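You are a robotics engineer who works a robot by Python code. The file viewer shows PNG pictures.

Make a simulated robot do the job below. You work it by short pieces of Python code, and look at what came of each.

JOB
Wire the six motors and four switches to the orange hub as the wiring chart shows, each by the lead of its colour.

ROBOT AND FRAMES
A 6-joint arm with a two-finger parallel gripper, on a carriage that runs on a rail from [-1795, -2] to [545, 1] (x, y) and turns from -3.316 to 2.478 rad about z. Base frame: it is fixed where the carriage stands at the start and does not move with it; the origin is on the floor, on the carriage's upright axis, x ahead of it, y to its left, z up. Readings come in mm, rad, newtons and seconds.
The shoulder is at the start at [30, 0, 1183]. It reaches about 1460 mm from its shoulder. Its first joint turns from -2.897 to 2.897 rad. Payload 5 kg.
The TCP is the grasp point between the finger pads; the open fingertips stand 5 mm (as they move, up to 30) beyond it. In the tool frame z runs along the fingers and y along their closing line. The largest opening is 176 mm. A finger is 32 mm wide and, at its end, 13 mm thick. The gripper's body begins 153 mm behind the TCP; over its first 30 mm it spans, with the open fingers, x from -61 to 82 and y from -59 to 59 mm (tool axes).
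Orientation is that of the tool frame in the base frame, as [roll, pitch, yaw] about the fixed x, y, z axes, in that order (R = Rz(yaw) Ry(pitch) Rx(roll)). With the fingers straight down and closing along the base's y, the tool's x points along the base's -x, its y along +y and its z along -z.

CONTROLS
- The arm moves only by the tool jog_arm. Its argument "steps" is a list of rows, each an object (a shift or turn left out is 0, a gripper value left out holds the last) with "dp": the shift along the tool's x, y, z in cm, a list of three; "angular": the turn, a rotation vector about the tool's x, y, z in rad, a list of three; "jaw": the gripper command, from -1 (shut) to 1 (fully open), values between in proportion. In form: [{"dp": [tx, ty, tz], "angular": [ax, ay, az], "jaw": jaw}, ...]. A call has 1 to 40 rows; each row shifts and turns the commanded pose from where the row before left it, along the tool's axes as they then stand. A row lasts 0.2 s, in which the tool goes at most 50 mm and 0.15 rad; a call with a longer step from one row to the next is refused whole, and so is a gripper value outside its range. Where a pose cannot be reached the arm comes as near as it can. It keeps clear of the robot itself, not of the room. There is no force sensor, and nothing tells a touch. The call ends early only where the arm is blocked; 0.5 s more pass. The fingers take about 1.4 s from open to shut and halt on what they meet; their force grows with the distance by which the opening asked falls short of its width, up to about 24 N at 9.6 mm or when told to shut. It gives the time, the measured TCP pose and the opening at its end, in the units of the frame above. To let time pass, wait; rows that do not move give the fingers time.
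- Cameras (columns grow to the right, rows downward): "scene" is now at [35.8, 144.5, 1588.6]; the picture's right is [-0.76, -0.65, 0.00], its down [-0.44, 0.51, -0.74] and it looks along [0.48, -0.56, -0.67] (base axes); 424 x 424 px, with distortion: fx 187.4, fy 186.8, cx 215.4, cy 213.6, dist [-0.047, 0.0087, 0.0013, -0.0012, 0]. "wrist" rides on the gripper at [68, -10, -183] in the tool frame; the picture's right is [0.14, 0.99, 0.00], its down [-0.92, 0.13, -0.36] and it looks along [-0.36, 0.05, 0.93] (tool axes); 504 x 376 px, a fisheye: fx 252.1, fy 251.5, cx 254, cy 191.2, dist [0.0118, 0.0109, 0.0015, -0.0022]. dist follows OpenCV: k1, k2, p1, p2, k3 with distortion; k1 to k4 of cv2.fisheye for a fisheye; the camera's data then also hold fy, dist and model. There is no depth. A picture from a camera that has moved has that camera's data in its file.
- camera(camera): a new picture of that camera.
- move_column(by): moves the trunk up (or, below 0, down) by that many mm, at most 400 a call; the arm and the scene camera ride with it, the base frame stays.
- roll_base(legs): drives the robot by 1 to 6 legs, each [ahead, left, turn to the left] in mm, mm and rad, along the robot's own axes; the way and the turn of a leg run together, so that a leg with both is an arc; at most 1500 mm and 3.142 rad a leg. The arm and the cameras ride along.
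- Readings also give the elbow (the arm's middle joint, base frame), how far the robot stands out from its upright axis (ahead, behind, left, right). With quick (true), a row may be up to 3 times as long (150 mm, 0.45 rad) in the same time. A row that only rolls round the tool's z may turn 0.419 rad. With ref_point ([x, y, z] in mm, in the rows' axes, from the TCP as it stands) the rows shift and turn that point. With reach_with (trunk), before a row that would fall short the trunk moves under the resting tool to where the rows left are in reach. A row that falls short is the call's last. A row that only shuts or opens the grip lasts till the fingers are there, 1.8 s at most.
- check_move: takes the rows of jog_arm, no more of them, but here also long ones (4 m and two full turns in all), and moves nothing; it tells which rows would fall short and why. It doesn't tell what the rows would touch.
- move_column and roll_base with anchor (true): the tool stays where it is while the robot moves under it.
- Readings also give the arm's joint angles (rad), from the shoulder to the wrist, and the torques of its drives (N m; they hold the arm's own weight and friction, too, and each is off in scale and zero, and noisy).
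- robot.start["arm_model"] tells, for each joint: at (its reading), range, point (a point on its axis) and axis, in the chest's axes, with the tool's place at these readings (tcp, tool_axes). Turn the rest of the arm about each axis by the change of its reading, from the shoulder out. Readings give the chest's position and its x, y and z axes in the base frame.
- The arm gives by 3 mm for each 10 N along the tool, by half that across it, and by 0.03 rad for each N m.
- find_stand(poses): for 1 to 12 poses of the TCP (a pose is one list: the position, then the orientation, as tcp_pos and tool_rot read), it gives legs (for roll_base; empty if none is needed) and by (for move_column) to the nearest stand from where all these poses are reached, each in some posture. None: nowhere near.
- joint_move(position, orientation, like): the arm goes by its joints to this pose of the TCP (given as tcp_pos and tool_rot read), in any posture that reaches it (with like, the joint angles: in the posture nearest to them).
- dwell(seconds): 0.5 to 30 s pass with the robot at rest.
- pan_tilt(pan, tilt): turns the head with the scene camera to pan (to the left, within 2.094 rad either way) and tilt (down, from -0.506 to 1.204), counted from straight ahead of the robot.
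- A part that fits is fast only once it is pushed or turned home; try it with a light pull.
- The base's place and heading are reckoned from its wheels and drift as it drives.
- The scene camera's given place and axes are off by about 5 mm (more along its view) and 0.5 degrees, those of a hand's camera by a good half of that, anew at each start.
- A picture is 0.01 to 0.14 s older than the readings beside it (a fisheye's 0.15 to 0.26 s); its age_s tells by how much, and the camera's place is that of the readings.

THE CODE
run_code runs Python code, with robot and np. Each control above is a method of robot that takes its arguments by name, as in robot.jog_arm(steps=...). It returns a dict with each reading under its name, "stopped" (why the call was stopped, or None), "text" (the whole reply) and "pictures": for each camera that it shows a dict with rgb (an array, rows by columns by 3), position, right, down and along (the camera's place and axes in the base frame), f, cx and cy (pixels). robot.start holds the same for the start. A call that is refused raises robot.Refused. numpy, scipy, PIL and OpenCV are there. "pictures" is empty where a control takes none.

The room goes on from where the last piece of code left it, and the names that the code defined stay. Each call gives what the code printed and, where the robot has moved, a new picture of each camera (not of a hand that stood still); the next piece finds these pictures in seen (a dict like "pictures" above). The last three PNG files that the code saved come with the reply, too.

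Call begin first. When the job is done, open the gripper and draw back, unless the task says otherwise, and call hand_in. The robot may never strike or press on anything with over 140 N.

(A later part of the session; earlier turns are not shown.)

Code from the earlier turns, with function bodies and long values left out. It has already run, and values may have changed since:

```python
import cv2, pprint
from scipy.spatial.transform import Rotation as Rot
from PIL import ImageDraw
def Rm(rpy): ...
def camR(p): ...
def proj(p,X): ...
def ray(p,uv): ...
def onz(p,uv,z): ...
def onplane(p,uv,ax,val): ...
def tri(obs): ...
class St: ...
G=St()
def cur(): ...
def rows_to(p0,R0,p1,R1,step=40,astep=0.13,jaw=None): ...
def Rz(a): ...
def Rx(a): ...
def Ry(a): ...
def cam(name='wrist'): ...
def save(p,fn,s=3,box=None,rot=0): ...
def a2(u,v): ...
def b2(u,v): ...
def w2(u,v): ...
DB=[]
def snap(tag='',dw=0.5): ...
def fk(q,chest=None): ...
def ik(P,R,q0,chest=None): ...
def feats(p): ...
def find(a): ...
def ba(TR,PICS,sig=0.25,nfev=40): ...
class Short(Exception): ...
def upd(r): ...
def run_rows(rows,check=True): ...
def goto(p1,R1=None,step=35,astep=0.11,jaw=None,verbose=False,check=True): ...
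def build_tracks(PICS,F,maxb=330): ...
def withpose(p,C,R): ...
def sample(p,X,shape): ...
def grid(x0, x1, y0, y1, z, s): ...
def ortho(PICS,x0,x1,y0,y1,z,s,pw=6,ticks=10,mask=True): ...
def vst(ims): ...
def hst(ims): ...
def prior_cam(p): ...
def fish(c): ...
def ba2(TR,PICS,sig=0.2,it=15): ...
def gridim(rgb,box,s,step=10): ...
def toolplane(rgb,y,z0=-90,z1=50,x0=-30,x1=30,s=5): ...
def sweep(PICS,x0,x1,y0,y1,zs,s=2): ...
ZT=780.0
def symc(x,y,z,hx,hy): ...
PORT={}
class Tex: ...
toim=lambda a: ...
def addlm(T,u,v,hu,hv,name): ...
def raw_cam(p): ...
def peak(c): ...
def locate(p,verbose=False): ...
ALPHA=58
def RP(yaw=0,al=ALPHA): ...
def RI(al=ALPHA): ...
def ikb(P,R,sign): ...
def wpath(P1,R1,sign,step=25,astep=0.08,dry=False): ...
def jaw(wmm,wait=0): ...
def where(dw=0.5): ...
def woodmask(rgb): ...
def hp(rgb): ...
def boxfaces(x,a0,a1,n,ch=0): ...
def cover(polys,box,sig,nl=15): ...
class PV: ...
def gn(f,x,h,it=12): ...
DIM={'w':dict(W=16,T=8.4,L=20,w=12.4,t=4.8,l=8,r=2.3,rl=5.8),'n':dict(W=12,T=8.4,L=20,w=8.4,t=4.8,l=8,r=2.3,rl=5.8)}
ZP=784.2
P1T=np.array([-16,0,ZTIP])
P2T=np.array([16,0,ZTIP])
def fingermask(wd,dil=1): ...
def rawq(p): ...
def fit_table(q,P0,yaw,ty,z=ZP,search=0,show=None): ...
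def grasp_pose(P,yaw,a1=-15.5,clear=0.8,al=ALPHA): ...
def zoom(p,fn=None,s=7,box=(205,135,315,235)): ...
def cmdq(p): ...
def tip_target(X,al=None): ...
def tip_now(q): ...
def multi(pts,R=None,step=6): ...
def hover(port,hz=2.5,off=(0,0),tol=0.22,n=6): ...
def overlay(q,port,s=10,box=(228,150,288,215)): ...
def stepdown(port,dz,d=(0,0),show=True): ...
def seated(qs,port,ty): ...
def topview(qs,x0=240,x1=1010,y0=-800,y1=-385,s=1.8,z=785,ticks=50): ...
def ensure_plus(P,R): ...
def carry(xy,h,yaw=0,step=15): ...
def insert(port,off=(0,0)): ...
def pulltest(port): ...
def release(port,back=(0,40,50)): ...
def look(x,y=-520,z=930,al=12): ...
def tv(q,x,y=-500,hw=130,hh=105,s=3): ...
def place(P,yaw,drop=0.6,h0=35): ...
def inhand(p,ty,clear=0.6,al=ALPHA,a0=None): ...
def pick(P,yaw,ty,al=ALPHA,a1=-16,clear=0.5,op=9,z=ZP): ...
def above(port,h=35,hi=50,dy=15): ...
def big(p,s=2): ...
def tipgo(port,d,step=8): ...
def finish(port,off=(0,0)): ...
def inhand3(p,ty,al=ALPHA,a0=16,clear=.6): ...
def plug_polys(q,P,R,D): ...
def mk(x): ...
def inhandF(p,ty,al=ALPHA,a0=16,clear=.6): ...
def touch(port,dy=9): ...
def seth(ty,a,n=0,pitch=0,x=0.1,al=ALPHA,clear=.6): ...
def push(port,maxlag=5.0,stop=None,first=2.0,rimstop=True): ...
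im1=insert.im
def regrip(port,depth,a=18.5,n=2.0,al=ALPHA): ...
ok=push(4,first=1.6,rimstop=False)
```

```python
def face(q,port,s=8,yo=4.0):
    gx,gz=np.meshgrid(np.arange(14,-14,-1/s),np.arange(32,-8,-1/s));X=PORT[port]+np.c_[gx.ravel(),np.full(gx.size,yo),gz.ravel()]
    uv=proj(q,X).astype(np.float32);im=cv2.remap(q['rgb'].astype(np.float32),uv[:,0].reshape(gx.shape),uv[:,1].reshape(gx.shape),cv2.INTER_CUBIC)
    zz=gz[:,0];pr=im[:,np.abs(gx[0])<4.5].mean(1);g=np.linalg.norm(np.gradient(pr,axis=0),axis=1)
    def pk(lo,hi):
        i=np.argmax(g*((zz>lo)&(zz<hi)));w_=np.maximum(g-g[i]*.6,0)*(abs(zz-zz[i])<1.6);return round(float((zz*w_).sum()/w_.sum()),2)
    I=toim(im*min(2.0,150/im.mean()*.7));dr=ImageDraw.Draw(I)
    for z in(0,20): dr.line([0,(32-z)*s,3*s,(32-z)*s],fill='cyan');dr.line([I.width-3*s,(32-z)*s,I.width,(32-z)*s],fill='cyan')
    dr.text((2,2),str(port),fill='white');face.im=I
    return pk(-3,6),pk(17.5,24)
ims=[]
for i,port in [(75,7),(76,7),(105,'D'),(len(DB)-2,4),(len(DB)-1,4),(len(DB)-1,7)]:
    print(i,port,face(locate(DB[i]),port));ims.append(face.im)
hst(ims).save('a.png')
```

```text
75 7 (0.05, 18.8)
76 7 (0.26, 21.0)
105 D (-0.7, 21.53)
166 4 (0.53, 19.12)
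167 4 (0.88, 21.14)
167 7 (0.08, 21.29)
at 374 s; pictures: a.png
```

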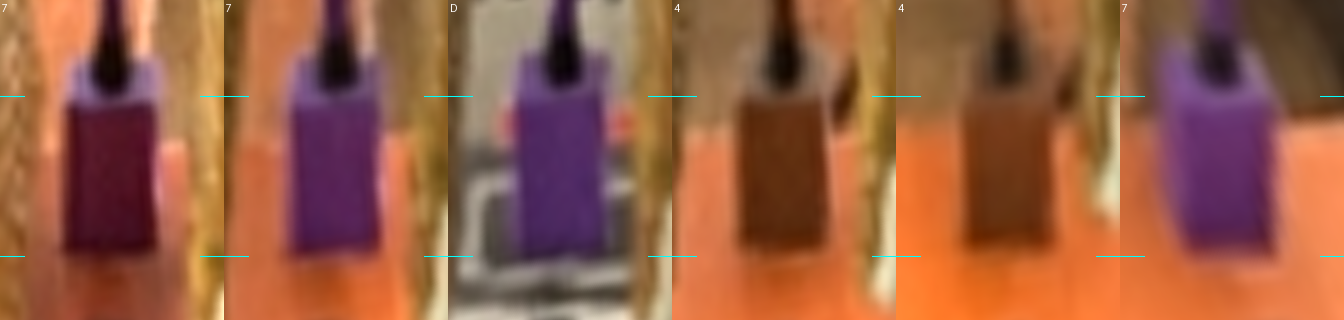

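```python
def regrip_from_above(port,ty,depth=8,a=18,n=7):
    seth(ty,a,n,0);X=PORT[port]+[0,0,-depth];T,R=tip_target(X)
    if abs(G.last['width']-DIM[ty]['W']-7)>2: jaw(DIM[ty]['W']+7)
    goto(T-G.bias-R[:,2]*30,R,step=12);q=where();G.bias=tip_now(q)-(G.p+G.R@(G.h['P']+G.h['R']@[0,8,0]))
    goto(T-G.bias,R,step=6,check=False)
    for i in range(3):
        q=where();e=tip_now(q)-X
        if abs(e[0])<.35 and np.abs(e).max()<.8: break
        goto(G.p-e,check=False)
    q=where();G.bias=tip_now(q)-(G.p+G.R@(G.h['P']+G.h['R']@[0,8,0]))
    print('regrip err',(tip_now(q)-X).round(2),face(q,port),'w',jaw(0,2))
regrip_from_above(4,'n')
ims=[]
for dz in (0,2,1.5,1.5,1.5,-5,-1.5,-1.2,-1.2,4,4,-5.6):
    q,t,lag=stepdown(4,dz,show=False) if dz else (where(),np.zeros(3),np.zeros(3))
    print(dz,t.round(2),'lag',lag[2].round(1),face(q,4),G.last['joint torques'][1],G.last['joint torques'][5]);ims.append(face.im.resize((112,160)))
hst(ims).save('a.png')
```

```text
regrip err [-0.12 -0.18 -0.63] (0.42, 19.7) w 12.0
0 [0. 0. 0.] lag 0.0 (0.29, 19.76) -72.03 -2.12
2 [-0.36 -0.24 -8.66] lag 2.0 (0.34, 19.71) -66.04 -0.63
1.5 [-0.38 -0.22 -8.7 ] lag 3.4 (0.23, 19.56) -64.54 -0.41
1.5 [-0.23 -0.18 -9.45] lag 4.2 (-0.54, 18.69) -62.11 0.79
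1.5 [-0.17 -0.19 -9.53] lag 5.6 (-0.57, 18.58) -59.39 1.47
-5 [-0.17 -0.13 -9.52] lag 0.6 (-0.48, 18.83) -69.61 -0.95
-1.5 [-0.32 -0.04 -9.33] lag -0.7 (-0.43, 18.94) -78.78 -1.44
-1.2 [-0.42  0.63 -8.53] lag -1.1 (-0.2, 19.27) -73.22 -4.35
-1.2 [-0.67  0.36 -7.93] lag -1.7 (0.67, 20.03) -79.36 -2.67
4 [-1.12  0.7  -7.66] lag 2.6 (0.33, 19.57) -73.27 -0.04
4 [-0.67  0.4  -9.22] lag 5.0 (-0.74, 18.39) -55.53 0.4
-5.6 [-1.11  0.64 -8.68] lag -0.1 (-0.1, 18.96) -78.58 -0.66
at 393 s; pictures: scene, wrist, a.png
```

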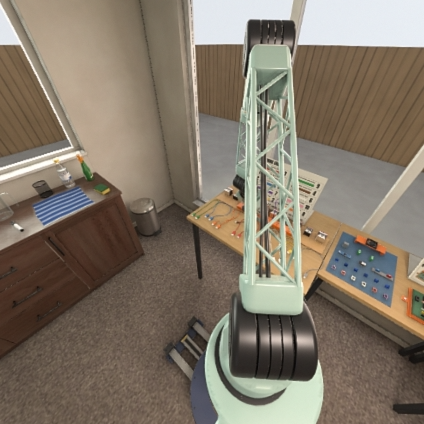

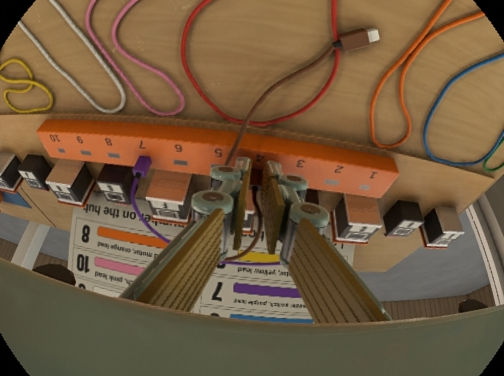

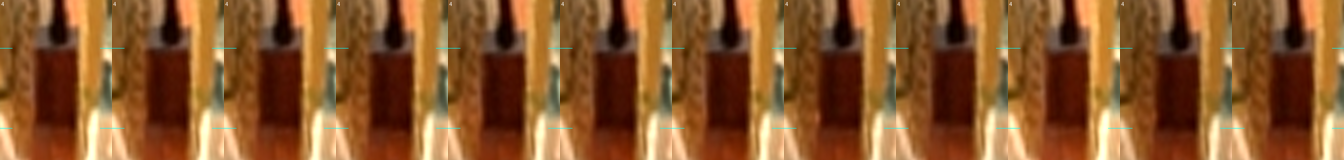

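```python
def push(port,maxlag=5.2,stop=None,first=2.0,rimstop=True):
    ok=False;last=99;ims=[];log=[]
    for i in range(16):
        q,t,lag=stepdown(port,first if i<1 else 1.6,show=False)
        log.append('%.1f/%.1f'%(t[2],lag[2]))
        if i in(2,): ims.append(zoom(q,s=5,box=(235,150,280,205)))
        if rimstop and t[2]>-1.3 and lag[2]>2.8: print('ON THE RIM');break
        if stop is not None and t[2]<stop: break
        if lag[2]>maxlag-0.4 and abs(t[2]-last)<0.25 and t[2]<-7: ok=t[2]<-7.4;break
        if lag[2]>maxlag+0.9 or t[2]<-11:break
        last=t[2]
    ims.append(zoom(q,s=5,box=(235,150,280,205)));insert.im=hst(ims);fc=face(q,port)
    print('depth/lag',' '.join(log),'tip',t.round(1),'n',q['n'],'face',fc,'P2 %.1f'%((q['TP']+q['TR']@P2T)[2]-PORT[port][2]))
    goto(G.p+[0,0,max(0,lag[2]-3.0)],step=3,check=False)
    print('ok' if ok else 'NOT SEATED','depth',t[2].round(2));insert.t=t;insert.fc=fc
    return ok
def release(port,back=(0,40,50)):
    ty=G.h['ty'];j=(DIM[ty]['W']+7)/88-1
    upd(robot.jog_arm(steps=[{'jaw':j}]));G.jaw=j
    goto(G.p+[0,0,4],check=False);q1=where();f1=face(q1,port);i1=face.im
    goto(G.p-G.R[:,2]*26,step=8);q2=where();print('released: face',f1,face(q2,port));i2=face.im
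    goto(G.p+back,step=12);q3=where();return hst([insert.im,i1,i2]),q3
push(4,rimstop=False);im,q3=release(4)
q=look(700);vst([im,tv(q,700,-540,160,130,2.5)]).save('a.png')
```

```text
depth/lag -9.3/1.3 -9.3/2.9 -10.1/3.7 -10.6/4.8 -10.7/6.3 tip [ -0.5  -0.  -10.7] n 28 face (-0.33, 18.7) P2 -2.0
ok depth -10.72
released: face (-0.32, 19.13) (0.04, 19.09)
at 414 s; pictures: scene, wrist, a.png
```

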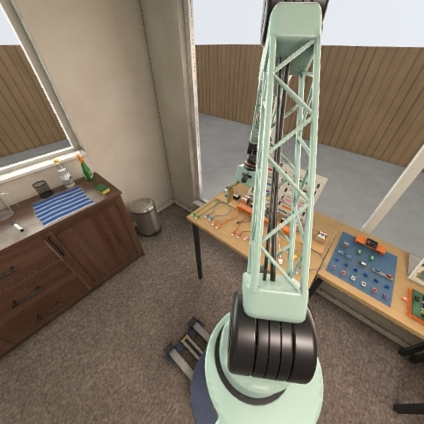

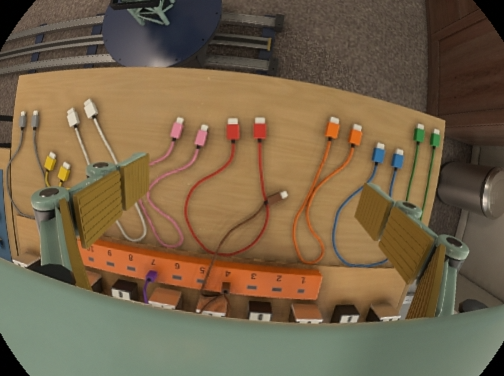

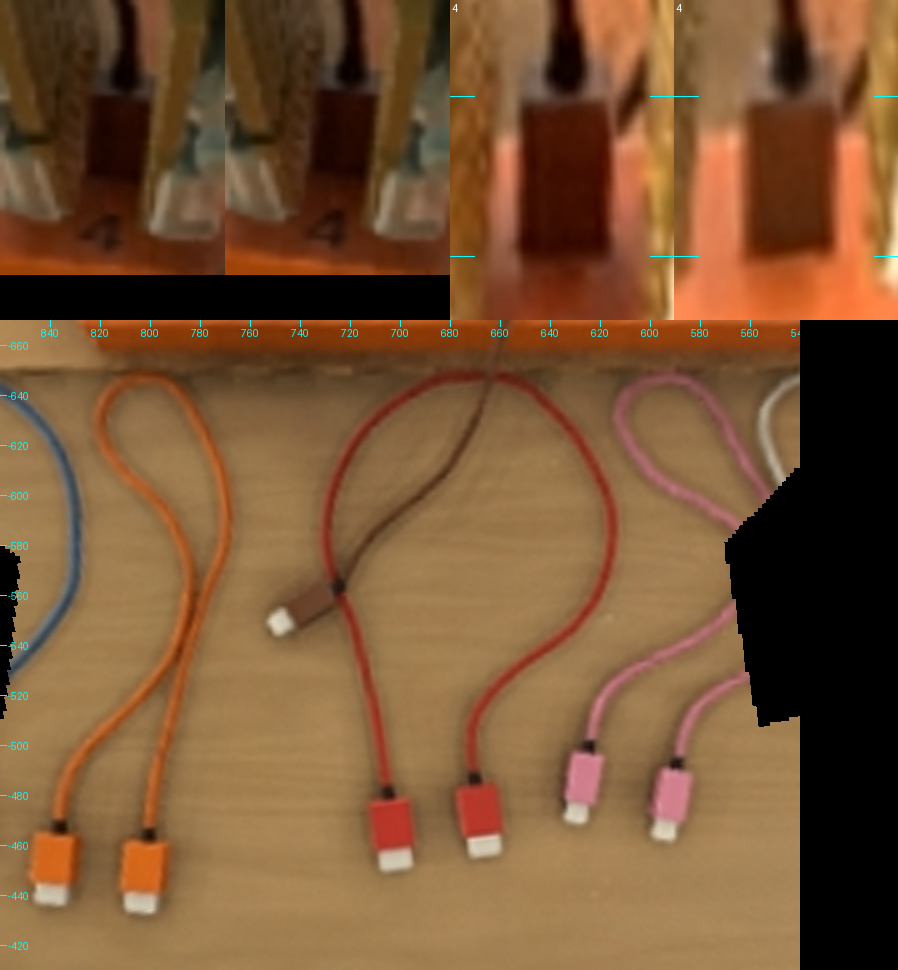

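```python
P,yaw,e=fit_table(q,(744,-552),-58,'n');print(P,yaw,e)
pick(P,yaw,'n',al=10,a1=-17);ims=[pick.im]
place((757,-425),-5)
q=look(720);vst(ims+[tv(q,720,-520,140,130,2.5)]).save('a.png')
print(fit_table(q,(757,-425),-5,'n'))
```

```text
[ 744.54118752 -551.3621716   784.2       ] -53.96581415544124 9.30788252048627
pre [ 744.1 -548.2  784.2] -53.1 8.2
down: P1z 781.3 dtq [ 2.96 -0.14]
grip w 11.8 a 16.56 x 0.32 e 7.5 dz [-0.6  0.8  0.4]
lifted w 11.8 a 16.54 x -0.49
(array([ 760.70393265, -423.99505045,  784.2       ]), np.float64(-12.778575150413914), np.float64(17.292700279601156))
at 434 s; pictures: scene, wrist, a.png
```

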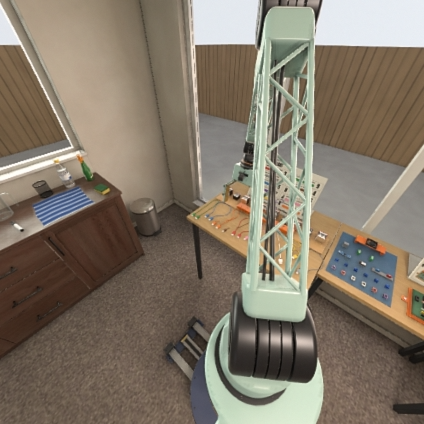

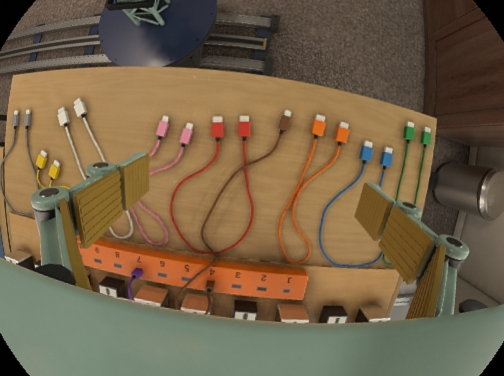

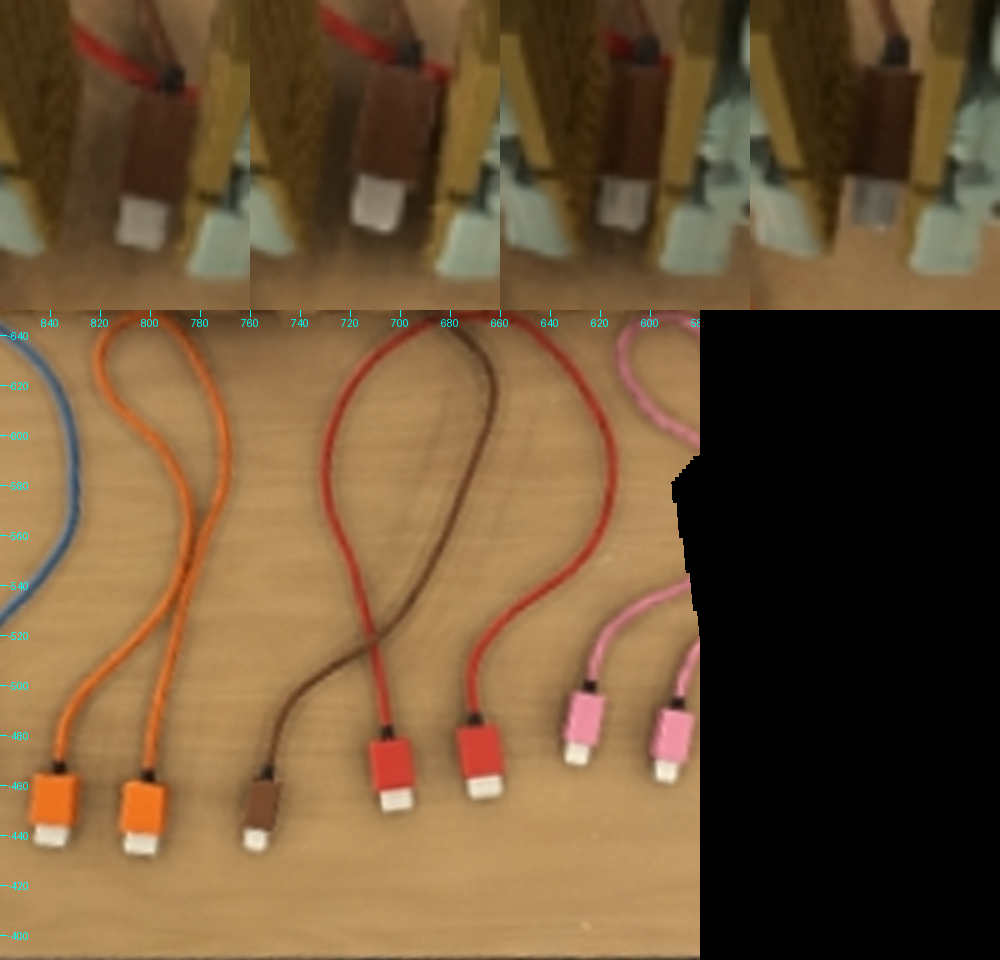

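```python
def edgesF(p,ty,al=ALPHA,a0=16):
    a,aa,pr,g=inhandF(p,ty,al,a0);c=a-a0-19.2
    m=(aa>c-2.2)&(aa<c+2.2);i=np.argmax(g*m);w_=np.maximum(g-g[i]*.6,0)*(abs(aa-aa[i])<1.4)
    return a,a-a0-(aa*w_).sum()/w_.sum()
for i in (59,92,125): print(np.round(edgesF(DB[i],'n'),2))
P,yaw,e=fit_table(q,(757.5,-442),-7,'n');print(P,yaw,e)
pick(P,yaw,'n');G.aF=inhandF(DB[-1],'n')[0];print(G.aF)
goto([730,-490,980],RP(0,40),step=20)
wpath([600,-640,1070],RI(),-1,step=15)
pc=above('G',hi=130,dy=0);print(np.round(edgesF(pc,'n'),2))
vst([pick.im,big(pc)]).save('a.png')
```

```text
[15.28 21.63]
[16.41 21.62]
[16.57 21.07]
[ 757.22707517 -442.60972016  784.2       ] -10.140856857480843 5.773491255353968
pre [ 755.9 -438.4  784.2] -10.3 5.3
down: P1z 780.1 dtq [ 1.89 -0.16]
grip w 11.9 a 15.96 x -0.05 e 4.7 dz [-0.2 -0.4 -0.3]
lifted w 11.9 a 16.17 x 0.32
15.780563665585783
[15.77 19.27]
at 456 s; pictures: scene, wrist, a.png
```

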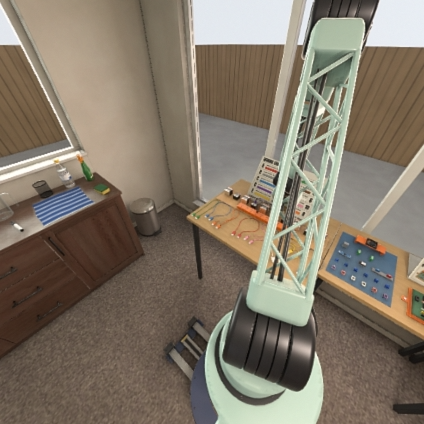

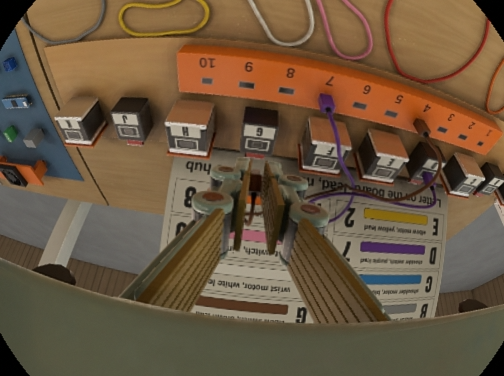

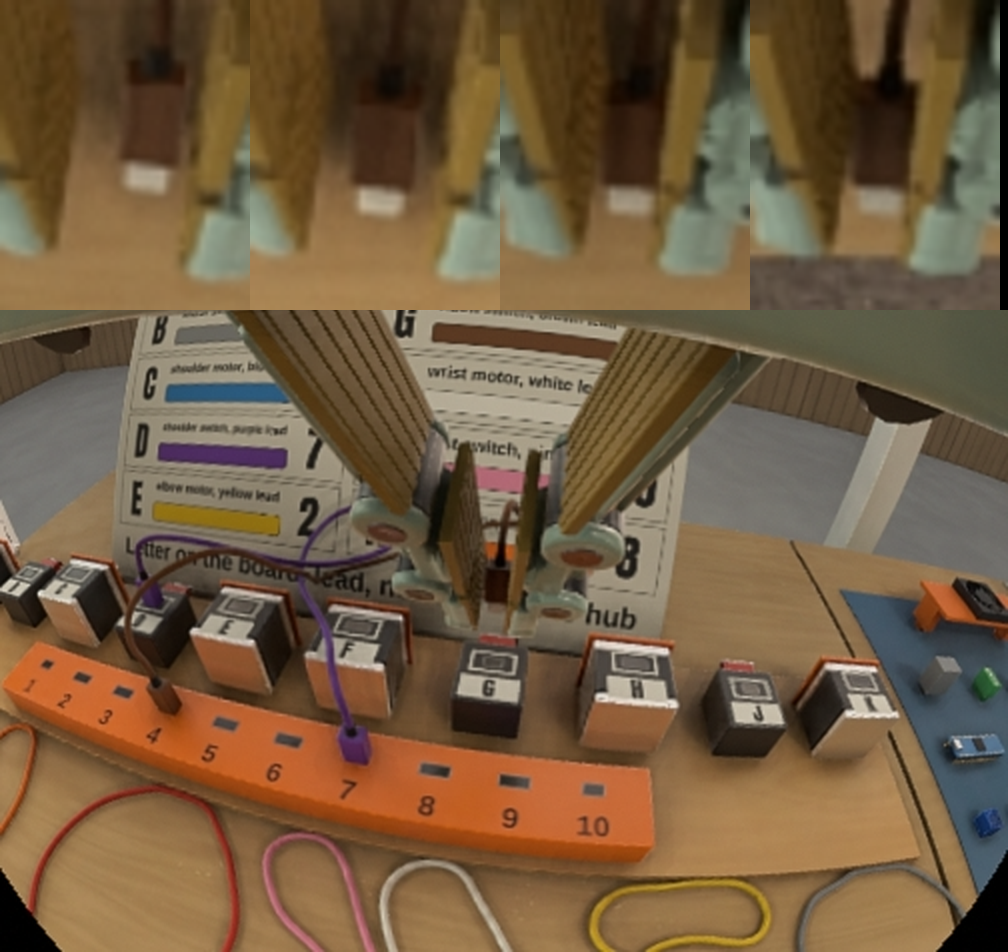

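```python
def regrip(port,depth,a=18,n=6):
    ty=G.h['ty'];j=(DIM[ty]['W']+6)/88-1;upd(robot.jog_arm(steps=[{'jaw':j}]));G.jaw=j
    seth(ty,a,n,0);X=PORT[port]+[0,0,-depth];T,R=tip_target(X)
    goto(G.p+[0,0,3.5],check=False)
    goto(T-G.bias+[0,0,1.5],R,step=3,astep=.04,check=False);goto(T-G.bias,R,step=3,check=False)
    for i in range(3):
        q=where();e=tip_now(q)-X
        if abs(e[0])<.35 and np.abs(e).max()<.8: break
        goto(G.p-e,check=False)
    q=where();G.bias=tip_now(q)-(G.p+G.R@(G.h['P']+G.h['R']@[0,8,0]))
    print('regrip err',(tip_now(q)-X).round(2),face(q,port),'w',jaw(0,2))
def calib(port,dy=10):
    ty=G.h['ty'];q=where();aF=inhandF(q,ty,ALPHA,G.aF)[0];print('aF %.2f (at pick %.2f)'%(aF,G.aF))
    if abs(aF-G.aF)>1.5: raise Short('plug moved in hand')
    if abs(aF-G.aF)>0.5: aF=G.aF
    seth(ty,aF);tipgo(port,(0,dy,12));q=where();G.bias=tip_now(q)-(G.p+G.R@(G.h['P']+G.h['R']@[0,8,0]))
    z0=touch(port,dy);n=-z0*1.04;pitch=np.degrees(max(0,n-0.6)/20)
    print('n %.2f pitch %.1f'%(n,pitch))
    if abs(n)>4: raise Short('odd touch')
    seth(ty,aF+z0,n,pitch)
def plug_in(port,dy=10,cal=True,off=(0,0),back=(0,40,50)):
    if cal: calib(port,dy)
    q=hover(port,off=off)
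    if abs(tip_now(q)-PORT[port]-[off[0],off[1],0])[:2].max()>0.6 or q['n']<6: raise Short('hover poor')
    ok=push(port)
    if ok and insert.fc[0]>0.35 and insert.fc[1]>19.3: ok=False
    if not ok:
        if insert.t[2]>-3.3:
            insert.im.save('a.png');goto(G.p+[0,0,10],step=4,check=False);raise Short('did not enter')
        im0=insert.im;regrip(port,min(8,-insert.t[2]-0.3));ok=push(port,first=1.6,rimstop=False);insert.im=hst([im0,insert.im])
        if not ok: insert.im.save('a.png');raise Short('not seated after regrip')
    im,q3=release(port,back);plug_in.im=im;plug_in.q=q3;return im
im=plug_in('G');vst([im,big(plug_in.q,1.8)]).save('a.png')
```

```text
aF 15.75 (at pick 15.78)
touch [(0.91, -0.2, -2.12), (-0.43, -0.1, -2.27), (-1.12, 0.6, -1.55), (-1.15, 2.0, -0.68)]
n 1.19 pitch 1.7
hover G err [-0.52 -0.55 -0.02] n 33 res 0.1 [ 1. -1. -2.]
hover G err [ 0.27  0.59 -0.05] n 34 res 0.1 [ 1. -1. -2.]
hover G err [-0.14 -0.14 -0.  ] n 35 res 0.12 [ 1. -1. -2.]
depth/lag 0.4/-0.0 -0.8/0.3 -1.6/1.1 -1.8/2.5 -3.1/2.8 -3.7/3.8 -6.1/3.0 -7.1/3.6 -7.1/5.2 tip [ 0.1 -0.4 -7.1] n 28 face (-2.71, 19.51) P2 -2.3
NOT SEATED depth -7.11
regrip err [-0.18  0.18  0.53] (-1.07, 21.75) w 11.9
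at [ 523.3 -728.3  853.3] err [ 1.7 -2.3  6.9] [-0.014 -0.003 -0.004] w 11.9 q [1.203, 0.815, 0.0, 2.243, 0.421, -0.494, -0.058]
at [ 523.5 -728.5  853. ] err [ 1.9 -2.5  8.2] [-0.017 -0.005 -0.006] w 11.9 q [1.203, 0.815, 0.0, 2.244, 0.417, -0.497, -0.052]
depth/lag -6.4/1.5 -6.8/2.7 -7.3/3.8 -7.7/5.0 -7.8/6.4 tip [ 0.2 -0.4 -7.8] n 35 face (-1.12, 24.4) P2 0.9
ok depth -7.83
released: face (-1.01, 20.96) (-0.59, 21.41)
at 500 s; pictures: scene, wrist, a.png
```

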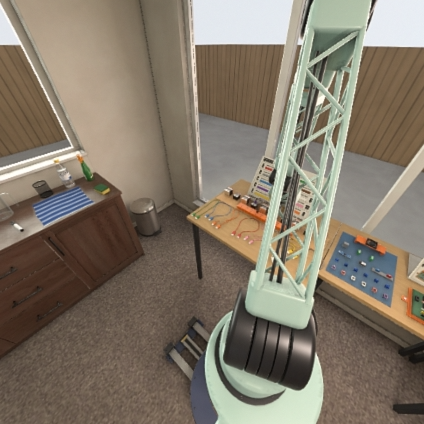

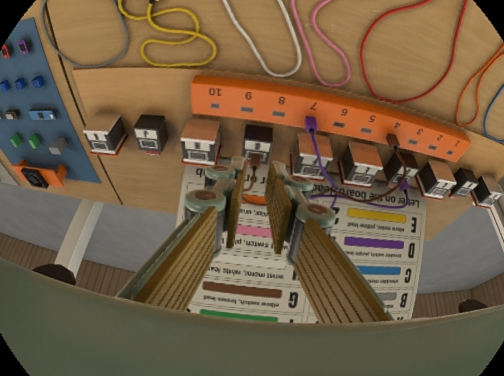

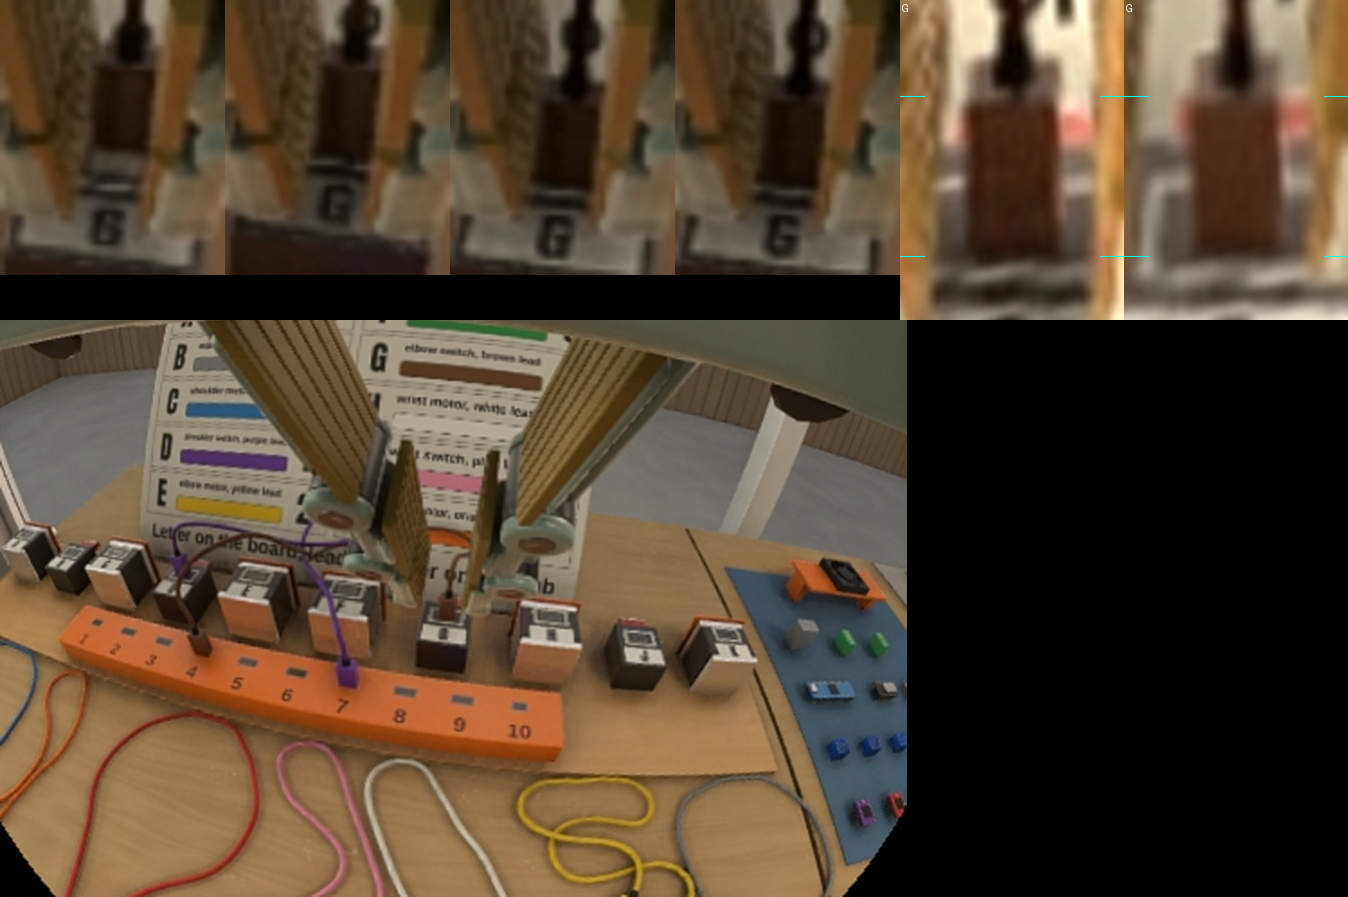

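```python
def goto(p1,R1=None,step=35,astep=0.11,jaw=None,verbose=False,check=True):
    if R1 is None: R1=G.R
    rows=rows_to(G.p,G.R,p1,R1,step,astep,jaw)
    r=run_rows(rows,check)
    G.p=np.asarray(p1,float).copy();G.R=R1.copy()
    if jaw is not None: G.jaw=jaw
    p,R=cur()
    if verbose or np.abs(p-G.p).max()>10: print('at',p,'err',np.round(p-G.p,1),'w',r['width'],'q',r['joint angles'])
    return r
def clearup():
    goto([G.p[0],-620,max(G.p[2],980)],step=20)
clearup()
q=look(900,-500)
PA,ya,e=fit_table(q,(952,-418),0,'w');PB,yb,e2=fit_table(q,(988,-418),0,'w');print(PA,ya,e,PB,yb,e2)
pick(PA,ya,'w',al=10,a1=-19,op=7);ims=[pick.im]
carry((930,-400),90);carry((757,-400),90);place((757,-425),0)
q=look(850,-500);vst(ims+[tv(q,850,-520,170,140,2.5)]).save('a.png')
```

```text
[ 951.9469491  -418.32466241  784.2       ] -0.7060800254020223 6.273698333860715 [ 987.85488164 -418.31696118  784.2       ] -0.35423591543772603 6.323752262755423
pre [ 950.  -414.6  784.2] -0.5 7.1
down: P1z 779.2 dtq [-0.43 -0.09]
grip w 16.1 a 19.36 x 0.24 e 8.8 dz [-2.1 -1.3 -1.2]
lifted w 16.1 a 19.56 x 0.15
at 530 s; pictures: scene, wrist, a.png
```

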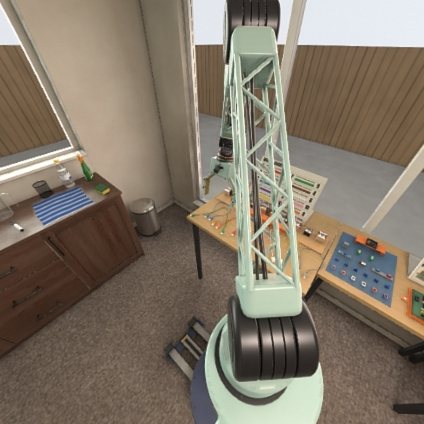

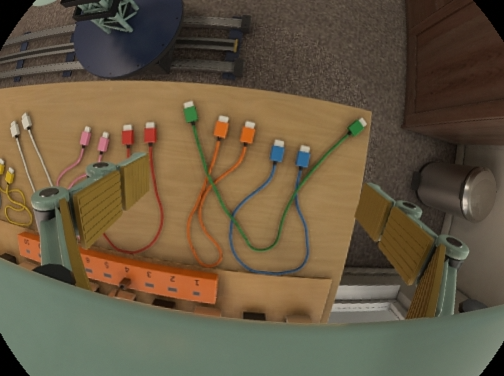

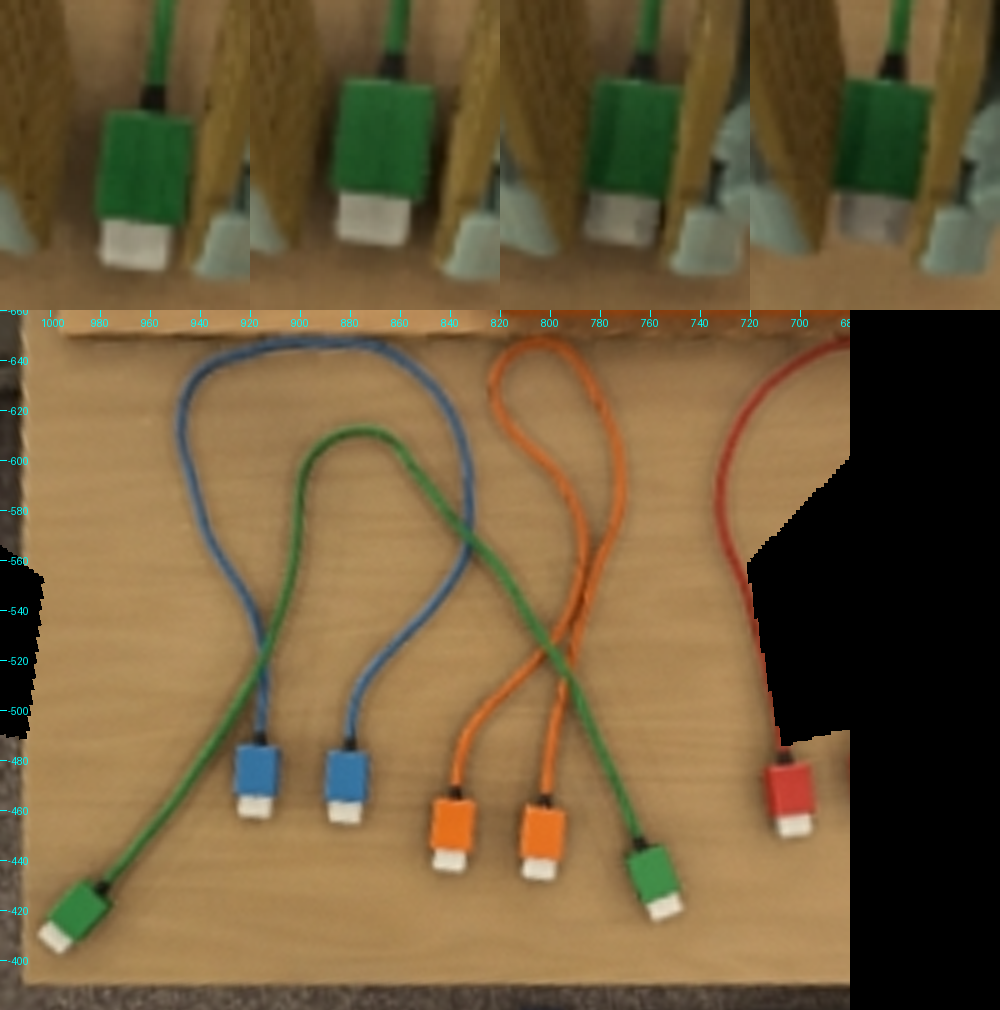

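```python
PA,ya,e=fit_table(q,(756,-425),18,'w');print(PA,ya,e)
pick(PA,ya,'w',al=10,a1=-19,op=9)
carry((740,-420),70,18);carry((560,-425),70,35);place((550,-430),35)
q=look(760,-500,980);tv(q,760,-520,260,140,2.2).save('a.png')
```

```text
[ 756.00549476 -425.47673453  784.2       ] 21.65360517361757 4.758520288652579
pre [ 753.6 -422.5  784.2] 21.0 7.8
down: P1z 778.6 dtq [1.1  0.11]
grip w 16.0 a 18.84 x 0.4 e 8.1 dz [-1.2 -1.9 -2.3]
lifted w 16.0 a 19.03 x 0.58
at 554 s; pictures: scene, wrist, a.png
```

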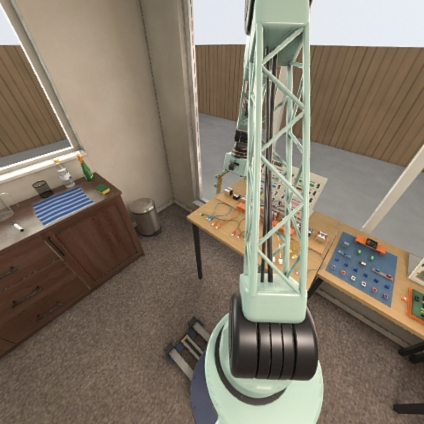

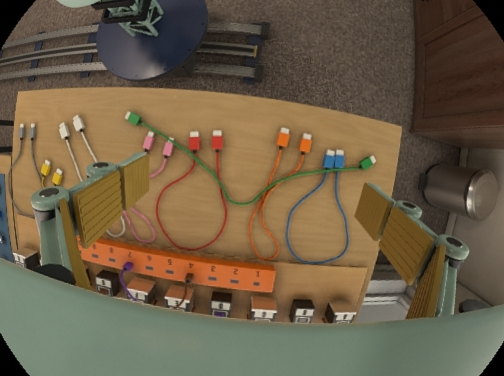

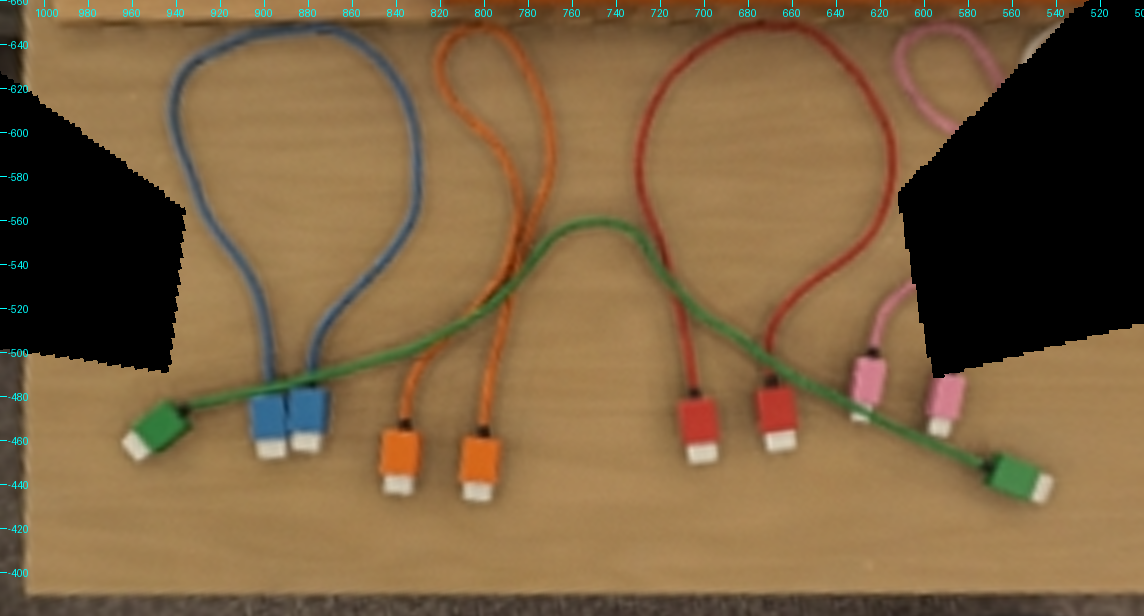

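```python
def pick58(P,yaw,ty,op=9,a1=-16.5):
    pick(P,yaw,ty,op=op,a1=a1);G.aF=inhandF(DB[-1],ty)[0];print('aF',round(G.aF,2))
P,yaw,e=fit_table(q,(955,-461),-52,'w');print(P,yaw,e)
pick58(P,yaw,'w')
goto([850,-540,960],RP(-25,40),step=15)
goto([740,-590,1010],RP(0,20),step=15)
wpath([580,-630,1000],RI(),-1,step=15)
pc=above(9)
vst([pick.im,big(pc)]).save('a.png')
```

```text
[ 954.16441777 -459.88320782  784.2       ] -53.734788723929334 7.380928814788327
pre [ 953.2 -454.7  784.2] -53.2 6.3
Traceback (most recent call last):
  File "code58", line 5, in <module>
    pick58(P,yaw,'w')
    ~~~~~~^^^^^^^^^^^
  File "code58", line 3, in pick58
    pick(P,yaw,ty,op=op,a1=a1);G.aF=inhandF(DB[-1],ty)[0];print('aF',round(G.aF,2))
    ~~~~^^^^^^^^^^^^^^^^^^^^^^
  File "code40", line 13, in pick
    G.a0=-a1;_pick(np.asarray(P,float),yaw,ty,al,a1,clear,op,z);G.h['clear']=clear
             ~~~~~^^^^^^^^^^^^^^^^^^^^^^^^^^^^^^^^^^^^^^^^^^^^^
  File "code34", line 11, in pick
    if np.linalg.norm(Pc[:2]-np.array(P[:2]))>5 or abs(yc-yaw)>10: raise Short('plug not where expected')
                                                                   ^^^^^^^^^^^^^^^^^^^^^^^^^^^^^^^^^^^^^^
Short: plug not where expected
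at 560 s; pictures: scene, wrist
```

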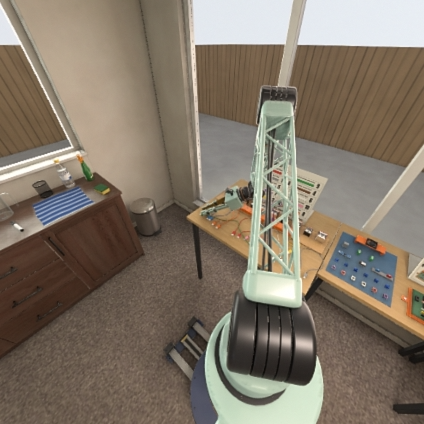

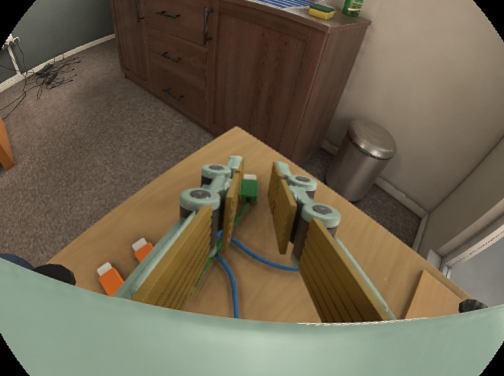

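```python
for p in DB[-12:]:
    r_=rawq(p);print((r_['TP']-p['cp']).round(1),(Rot.from_matrix(r_['TR']@p['cR'].T).as_rotvec()*1000).round(0))
def sync(p,k=0.7,kr=0.5):
    r_=rawq(p);d=k*(r_['TP']-G.p);G.p=G.p+d;G.bias=G.bias-d
    G.R=Rot.from_rotvec(kr*Rot.from_matrix(r_['TR']@G.R.T).as_rotvec()).as_matrix()@G.R
    p['cp']=G.p.copy();p['cR']=G.R.copy()
def _pick(P,yaw,ty,al=ALPHA,a1=-16,clear=0.5,op=9,z=ZP):
    W=DIM[ty]['W'];gp,gR=grasp_pose(P,yaw,a1,clear,al)
    if abs(G.last['width']-(W+op))>2: jaw(W+op)
    if np.linalg.norm(G.p-gp)>40: ensure_plus(gp+[0,0,70],gR)
    goto(gp+[0,0,22],gR,step=15);sync(snap(),0.8);goto(gp+[0,0,12],gR,step=5)
    p=snap();sync(p,0.5,0.3);Pc,yc,e=fit_table(cmdq(p),P,yaw,ty,z=z)
    print('pre',Pc.round(1),round(yc,1),round(e,1))
    if np.linalg.norm(Pc[:2]-np.array(P[:2]))>5 or abs(yc-yaw)>10: raise Short('plug not where expected')
    yc=(yc+yaw)/2
    gp,gR=grasp_pose(Pc,yc,a1,clear,al)
    goto(gp+[0,0,6],gR,step=4);t0=G.last['joint torques'];goto(gp,gR,step=3);p1=snap()
    print('down: P1z',(rawq(p1)['TP']+rawq(p1)['TR']@P1T)[2].round(1),'dtq',np.round(np.array(G.last['joint torques'])-t0,2)[[1,5]])
    wd=jaw(0,2);p2=snap();G.h=inhand(p2,ty,clear+0.1,al);G.h['yaw']=yc
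    print('grip w',G.last['width'],'a',round(G.h['a'],2),'x',round(G.h['x'],2),'e',round(G.h['e'],1))
    goto(G.p+[0,0,30],step=10);p3=snap();h=inhand(p3,ty,clear+0.1,al)
    print('lifted w',G.last['width'],'a',round(h['a'],2),'x',round(h['x'],2))
    b=(232,150,282,212);pick.im=hst([zoom(a,s=4,box=b) for a in(p,p1,p2,p3)])
    if abs(G.last['width']-W)>1.2: raise Short('width off')
pick58(P,yaw,'w')
goto([850,-540,960],RP(-25,40),step=15)
goto([740,-590,1010],RP(0,20),step=15)
wpath([580,-630,1000],RI(),-1,step=15)
pc=above(9)
vst([pick.im,big(pc)]).save('a.png')
```

```text
[ 1.4 -3.8 -0.4] [-1. -1. -2.]
[ 2.3 -3.7 -2.1] [ 1. -5.  0.]
[ 1.8 -4.8 -1.3] [ 2. -3. -2.]
[ 1.8 -4.1 -1.2] [-2.  2. -0.]
[ 1.9 -4.4 -1.8] [-2.  4.  1.]
[ 2.3 -2.9 -1.8] [ 0.  1. -3.]
[ 1.6 -2.9 -1.2] [ 2. -1. -1.]
[ 1.9 -2.9 -1.9] [ 1. -2. -4.]
[ 0.8 -3.3 -2.3] [ 0. -1. -5.]
[ 1.6 -2.5 -2.1] [ 1. -2. -4.]
[ 1.4 -3.1 -1. ] [-2.  2. -1.]
[ 2.1 -3.6 -2.9] [-4. -2. -3.]
pre [ 954.6 -459.5  784.2] -52.9 6.9
down: P1z 780.7 dtq [0.55 0.02]
grip w 15.9 a 16.25 x -0.89 e 6.2
lifted w 15.9 a 16.43 x -0.53
aF 16.08
at 580 s; pictures: scene, wrist, a.png
```

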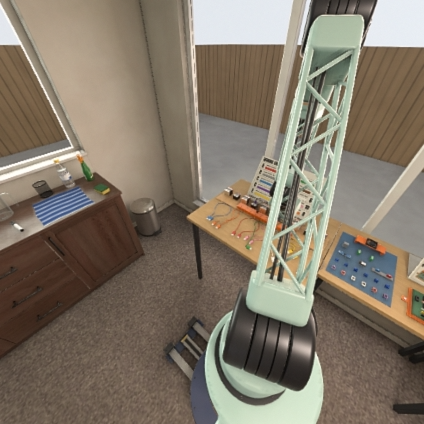

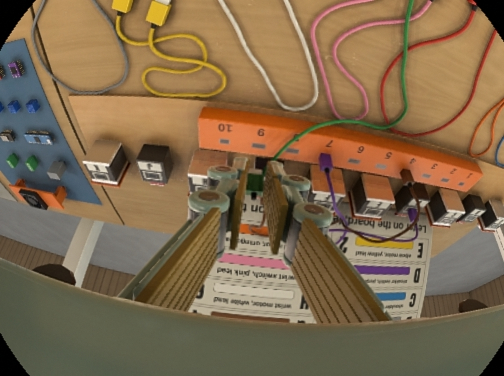

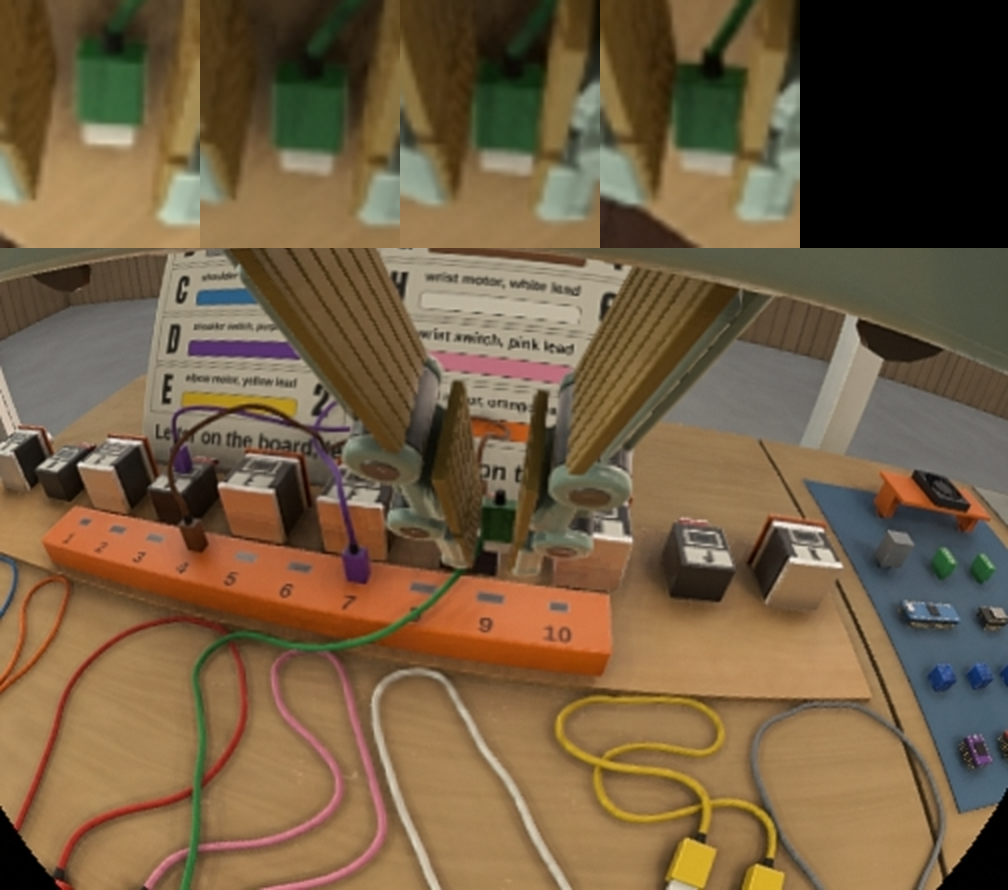

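```python
seth('w',G.aF);q=where();G.bias=tip_now(q)-(G.p+G.R@(G.h['P']+G.h['R']@[0,8,0]))
tipgo(9,(0,0,15));pa=where();tipgo(9,(0,0,4));pb=where()
bx=(180,110,350,230)
hst([zoom(p,s=4,box=bx) for p in(pa,pb)]).save('a.png')
```

```text
at 584 s; pictures: scene, wrist, a.png
```

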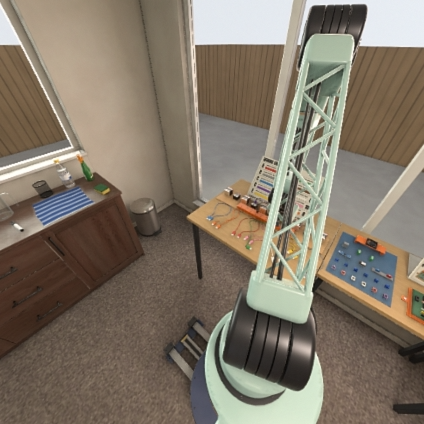

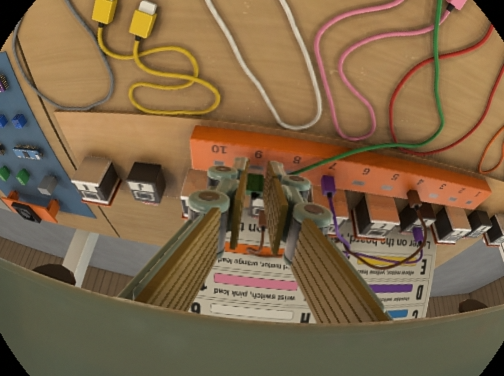

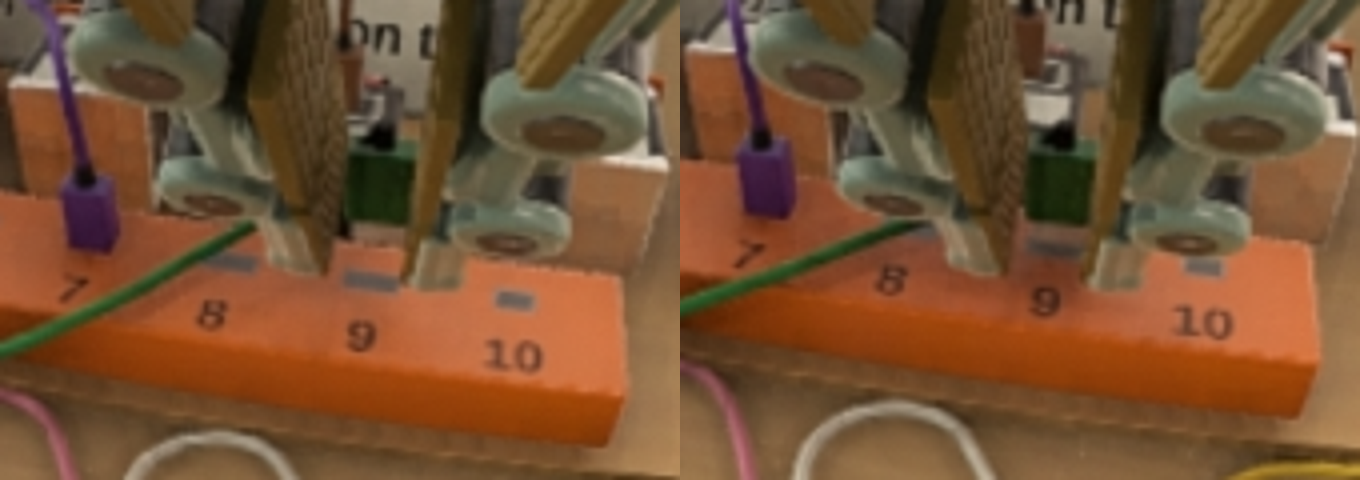

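```python
def plug_in(port,dy=10,cal=True,off=(0,0),back=(0,40,50)):
    if cal: calib(port,dy)
    q=hover(port,off=off)
    if abs(tip_now(q)-PORT[port]-[off[0],off[1],0])[:2].max()>0.6 or q['n']<6: raise Short('hover poor')
    ok=push(port)
    if ok and push.P2<-1.8 and insert.t[2]>-8.0: ok=False
    if not ok:
        if insert.t[2]>-3.3:
            insert.im.save('a.png');goto(G.p+[0,0,10],step=4,check=False);raise Short('did not enter')
        im0=insert.im;regrip(port,min(8,-insert.t[2]-0.3));ok=push(port,first=1.6,rimstop=False);insert.im=hst([im0,insert.im])
        if not ok: insert.im.save('a.png');raise Short('not seated after regrip')
    im,q3=release(port,back);plug_in.im=im;plug_in.q=q3;return im
def push(port,maxlag=5.2,stop=None,first=2.0,rimstop=True):
    ok=False;last=99;ims=[];log=[]
    for i in range(16):
        q,t,lag=stepdown(port,first if i<1 else 1.6,show=False)
        log.append('%.1f/%.1f'%(t[2],lag[2]))
        if i in(2,): ims.append(zoom(q,s=4,box=(235,150,280,205)))
        if rimstop and t[2]>-1.3 and lag[2]>2.8: print('ON THE RIM');break
        if stop is not None and t[2]<stop: break
        if lag[2]>maxlag-0.4 and abs(t[2]-last)<0.25 and t[2]<-6.5: ok=t[2]<-7.5;break
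        if lag[2]>maxlag+0.9 or t[2]<-11: ok=t[2]<-7.7;break
        last=t[2]
    ims.append(zoom(q,s=4,box=(235,150,280,205)));insert.im=hst(ims);fc=face(q,port);push.P2=(q['TP']+q['TR']@P2T)[2]-PORT[port][2]
    print('depth/lag',' '.join(log),'tip',t.round(1),'n',q['n'],'face',fc,'P2 %.1f'%push.P2)
    goto(G.p+[0,0,max(0,lag[2]-3.0)],step=3,check=False)
    print('ok' if ok else 'NOT SEATED','depth',t[2].round(2));insert.t=t;insert.fc=fc
    return ok
_face=face
def face(q,port,s=6,yo=4.0):
    r=_face0(q,port,s,yo);return r
def _face0(q,port,s=6,yo=4.0):
    gx,gz=np.meshgrid(np.arange(14,-14,-1/s),np.arange(30,-7,-1/s));X=PORT[port]+np.c_[gx.ravel(),np.full(gx.size,yo),gz.ravel()]
    uv=proj(q,X).astype(np.float32);im=cv2.remap(q['rgb'].astype(np.float32),uv[:,0].reshape(gx.shape),uv[:,1].reshape(gx.shape),cv2.INTER_CUBIC)
    zz=gz[:,0];ax=np.abs(gx[0])
    def pk(m,lo,hi):
        g=np.linalg.norm(np.gradient(im[:,m].mean(1),axis=0),axis=1)
        i=np.argmax(g*((zz>lo)&(zz<hi)));w_=np.maximum(g-g[i]*.6,0)*(abs(zz-zz[i])<1.3);return round(float((zz*w_).sum()/w_.sum()),2)
    I=toim(im*min(2.0,150/im.mean()*.7));dr=ImageDraw.Draw(I)
    for z in(0,19): dr.line([0,(30-z)*s,3*s,(30-z)*s],fill='cyan');dr.line([I.width-3*s,(30-z)*s,I.width,(30-z)*s],fill='cyan')
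    dr.text((2,2),str(port),fill='white');face.im=I
    return pk(ax<4.5,-1.8,5),pk((ax>3.2)&(ax<5.2),17.5,22.5)
im=plug_in(9)
q=look(640,-500);vst([im,tv(q,640,-530,160,140,2.5)]).save('a.png')
```

```text
aF 16.25 (at pick 16.08)
touch [(1.3, 0.2, -2.14), (0.38, 0.7, -2.14), (-0.4, 1.3, -1.2), (-0.44, 2.7, -0.55)]
n 0.45 pitch 0.0
hover 9 err [ 0.47 -0.13 -0.28] n 24 res 0.14 [-0. -1.  3.]
hover 9 err [ 0.02 -0.18  0.66] n 24 res 0.11 [ 1. -1.  3.]
depth/lag 1.2/0.1 -0.5/-0.0 -1.5/0.5 -2.0/1.6 -2.9/2.4 -3.8/3.1 -6.4/2.1 -7.0/3.0 -8.1/3.5 -8.3/4.9 tip [-0.1 -0.4 -8.3] n 20 face (-0.05, 19.14) P2 -1.7
ok depth -8.33
released: face (-0.15, 19.47) (0.19, 19.41)
at 616 s; pictures: scene, wrist, a.png
```

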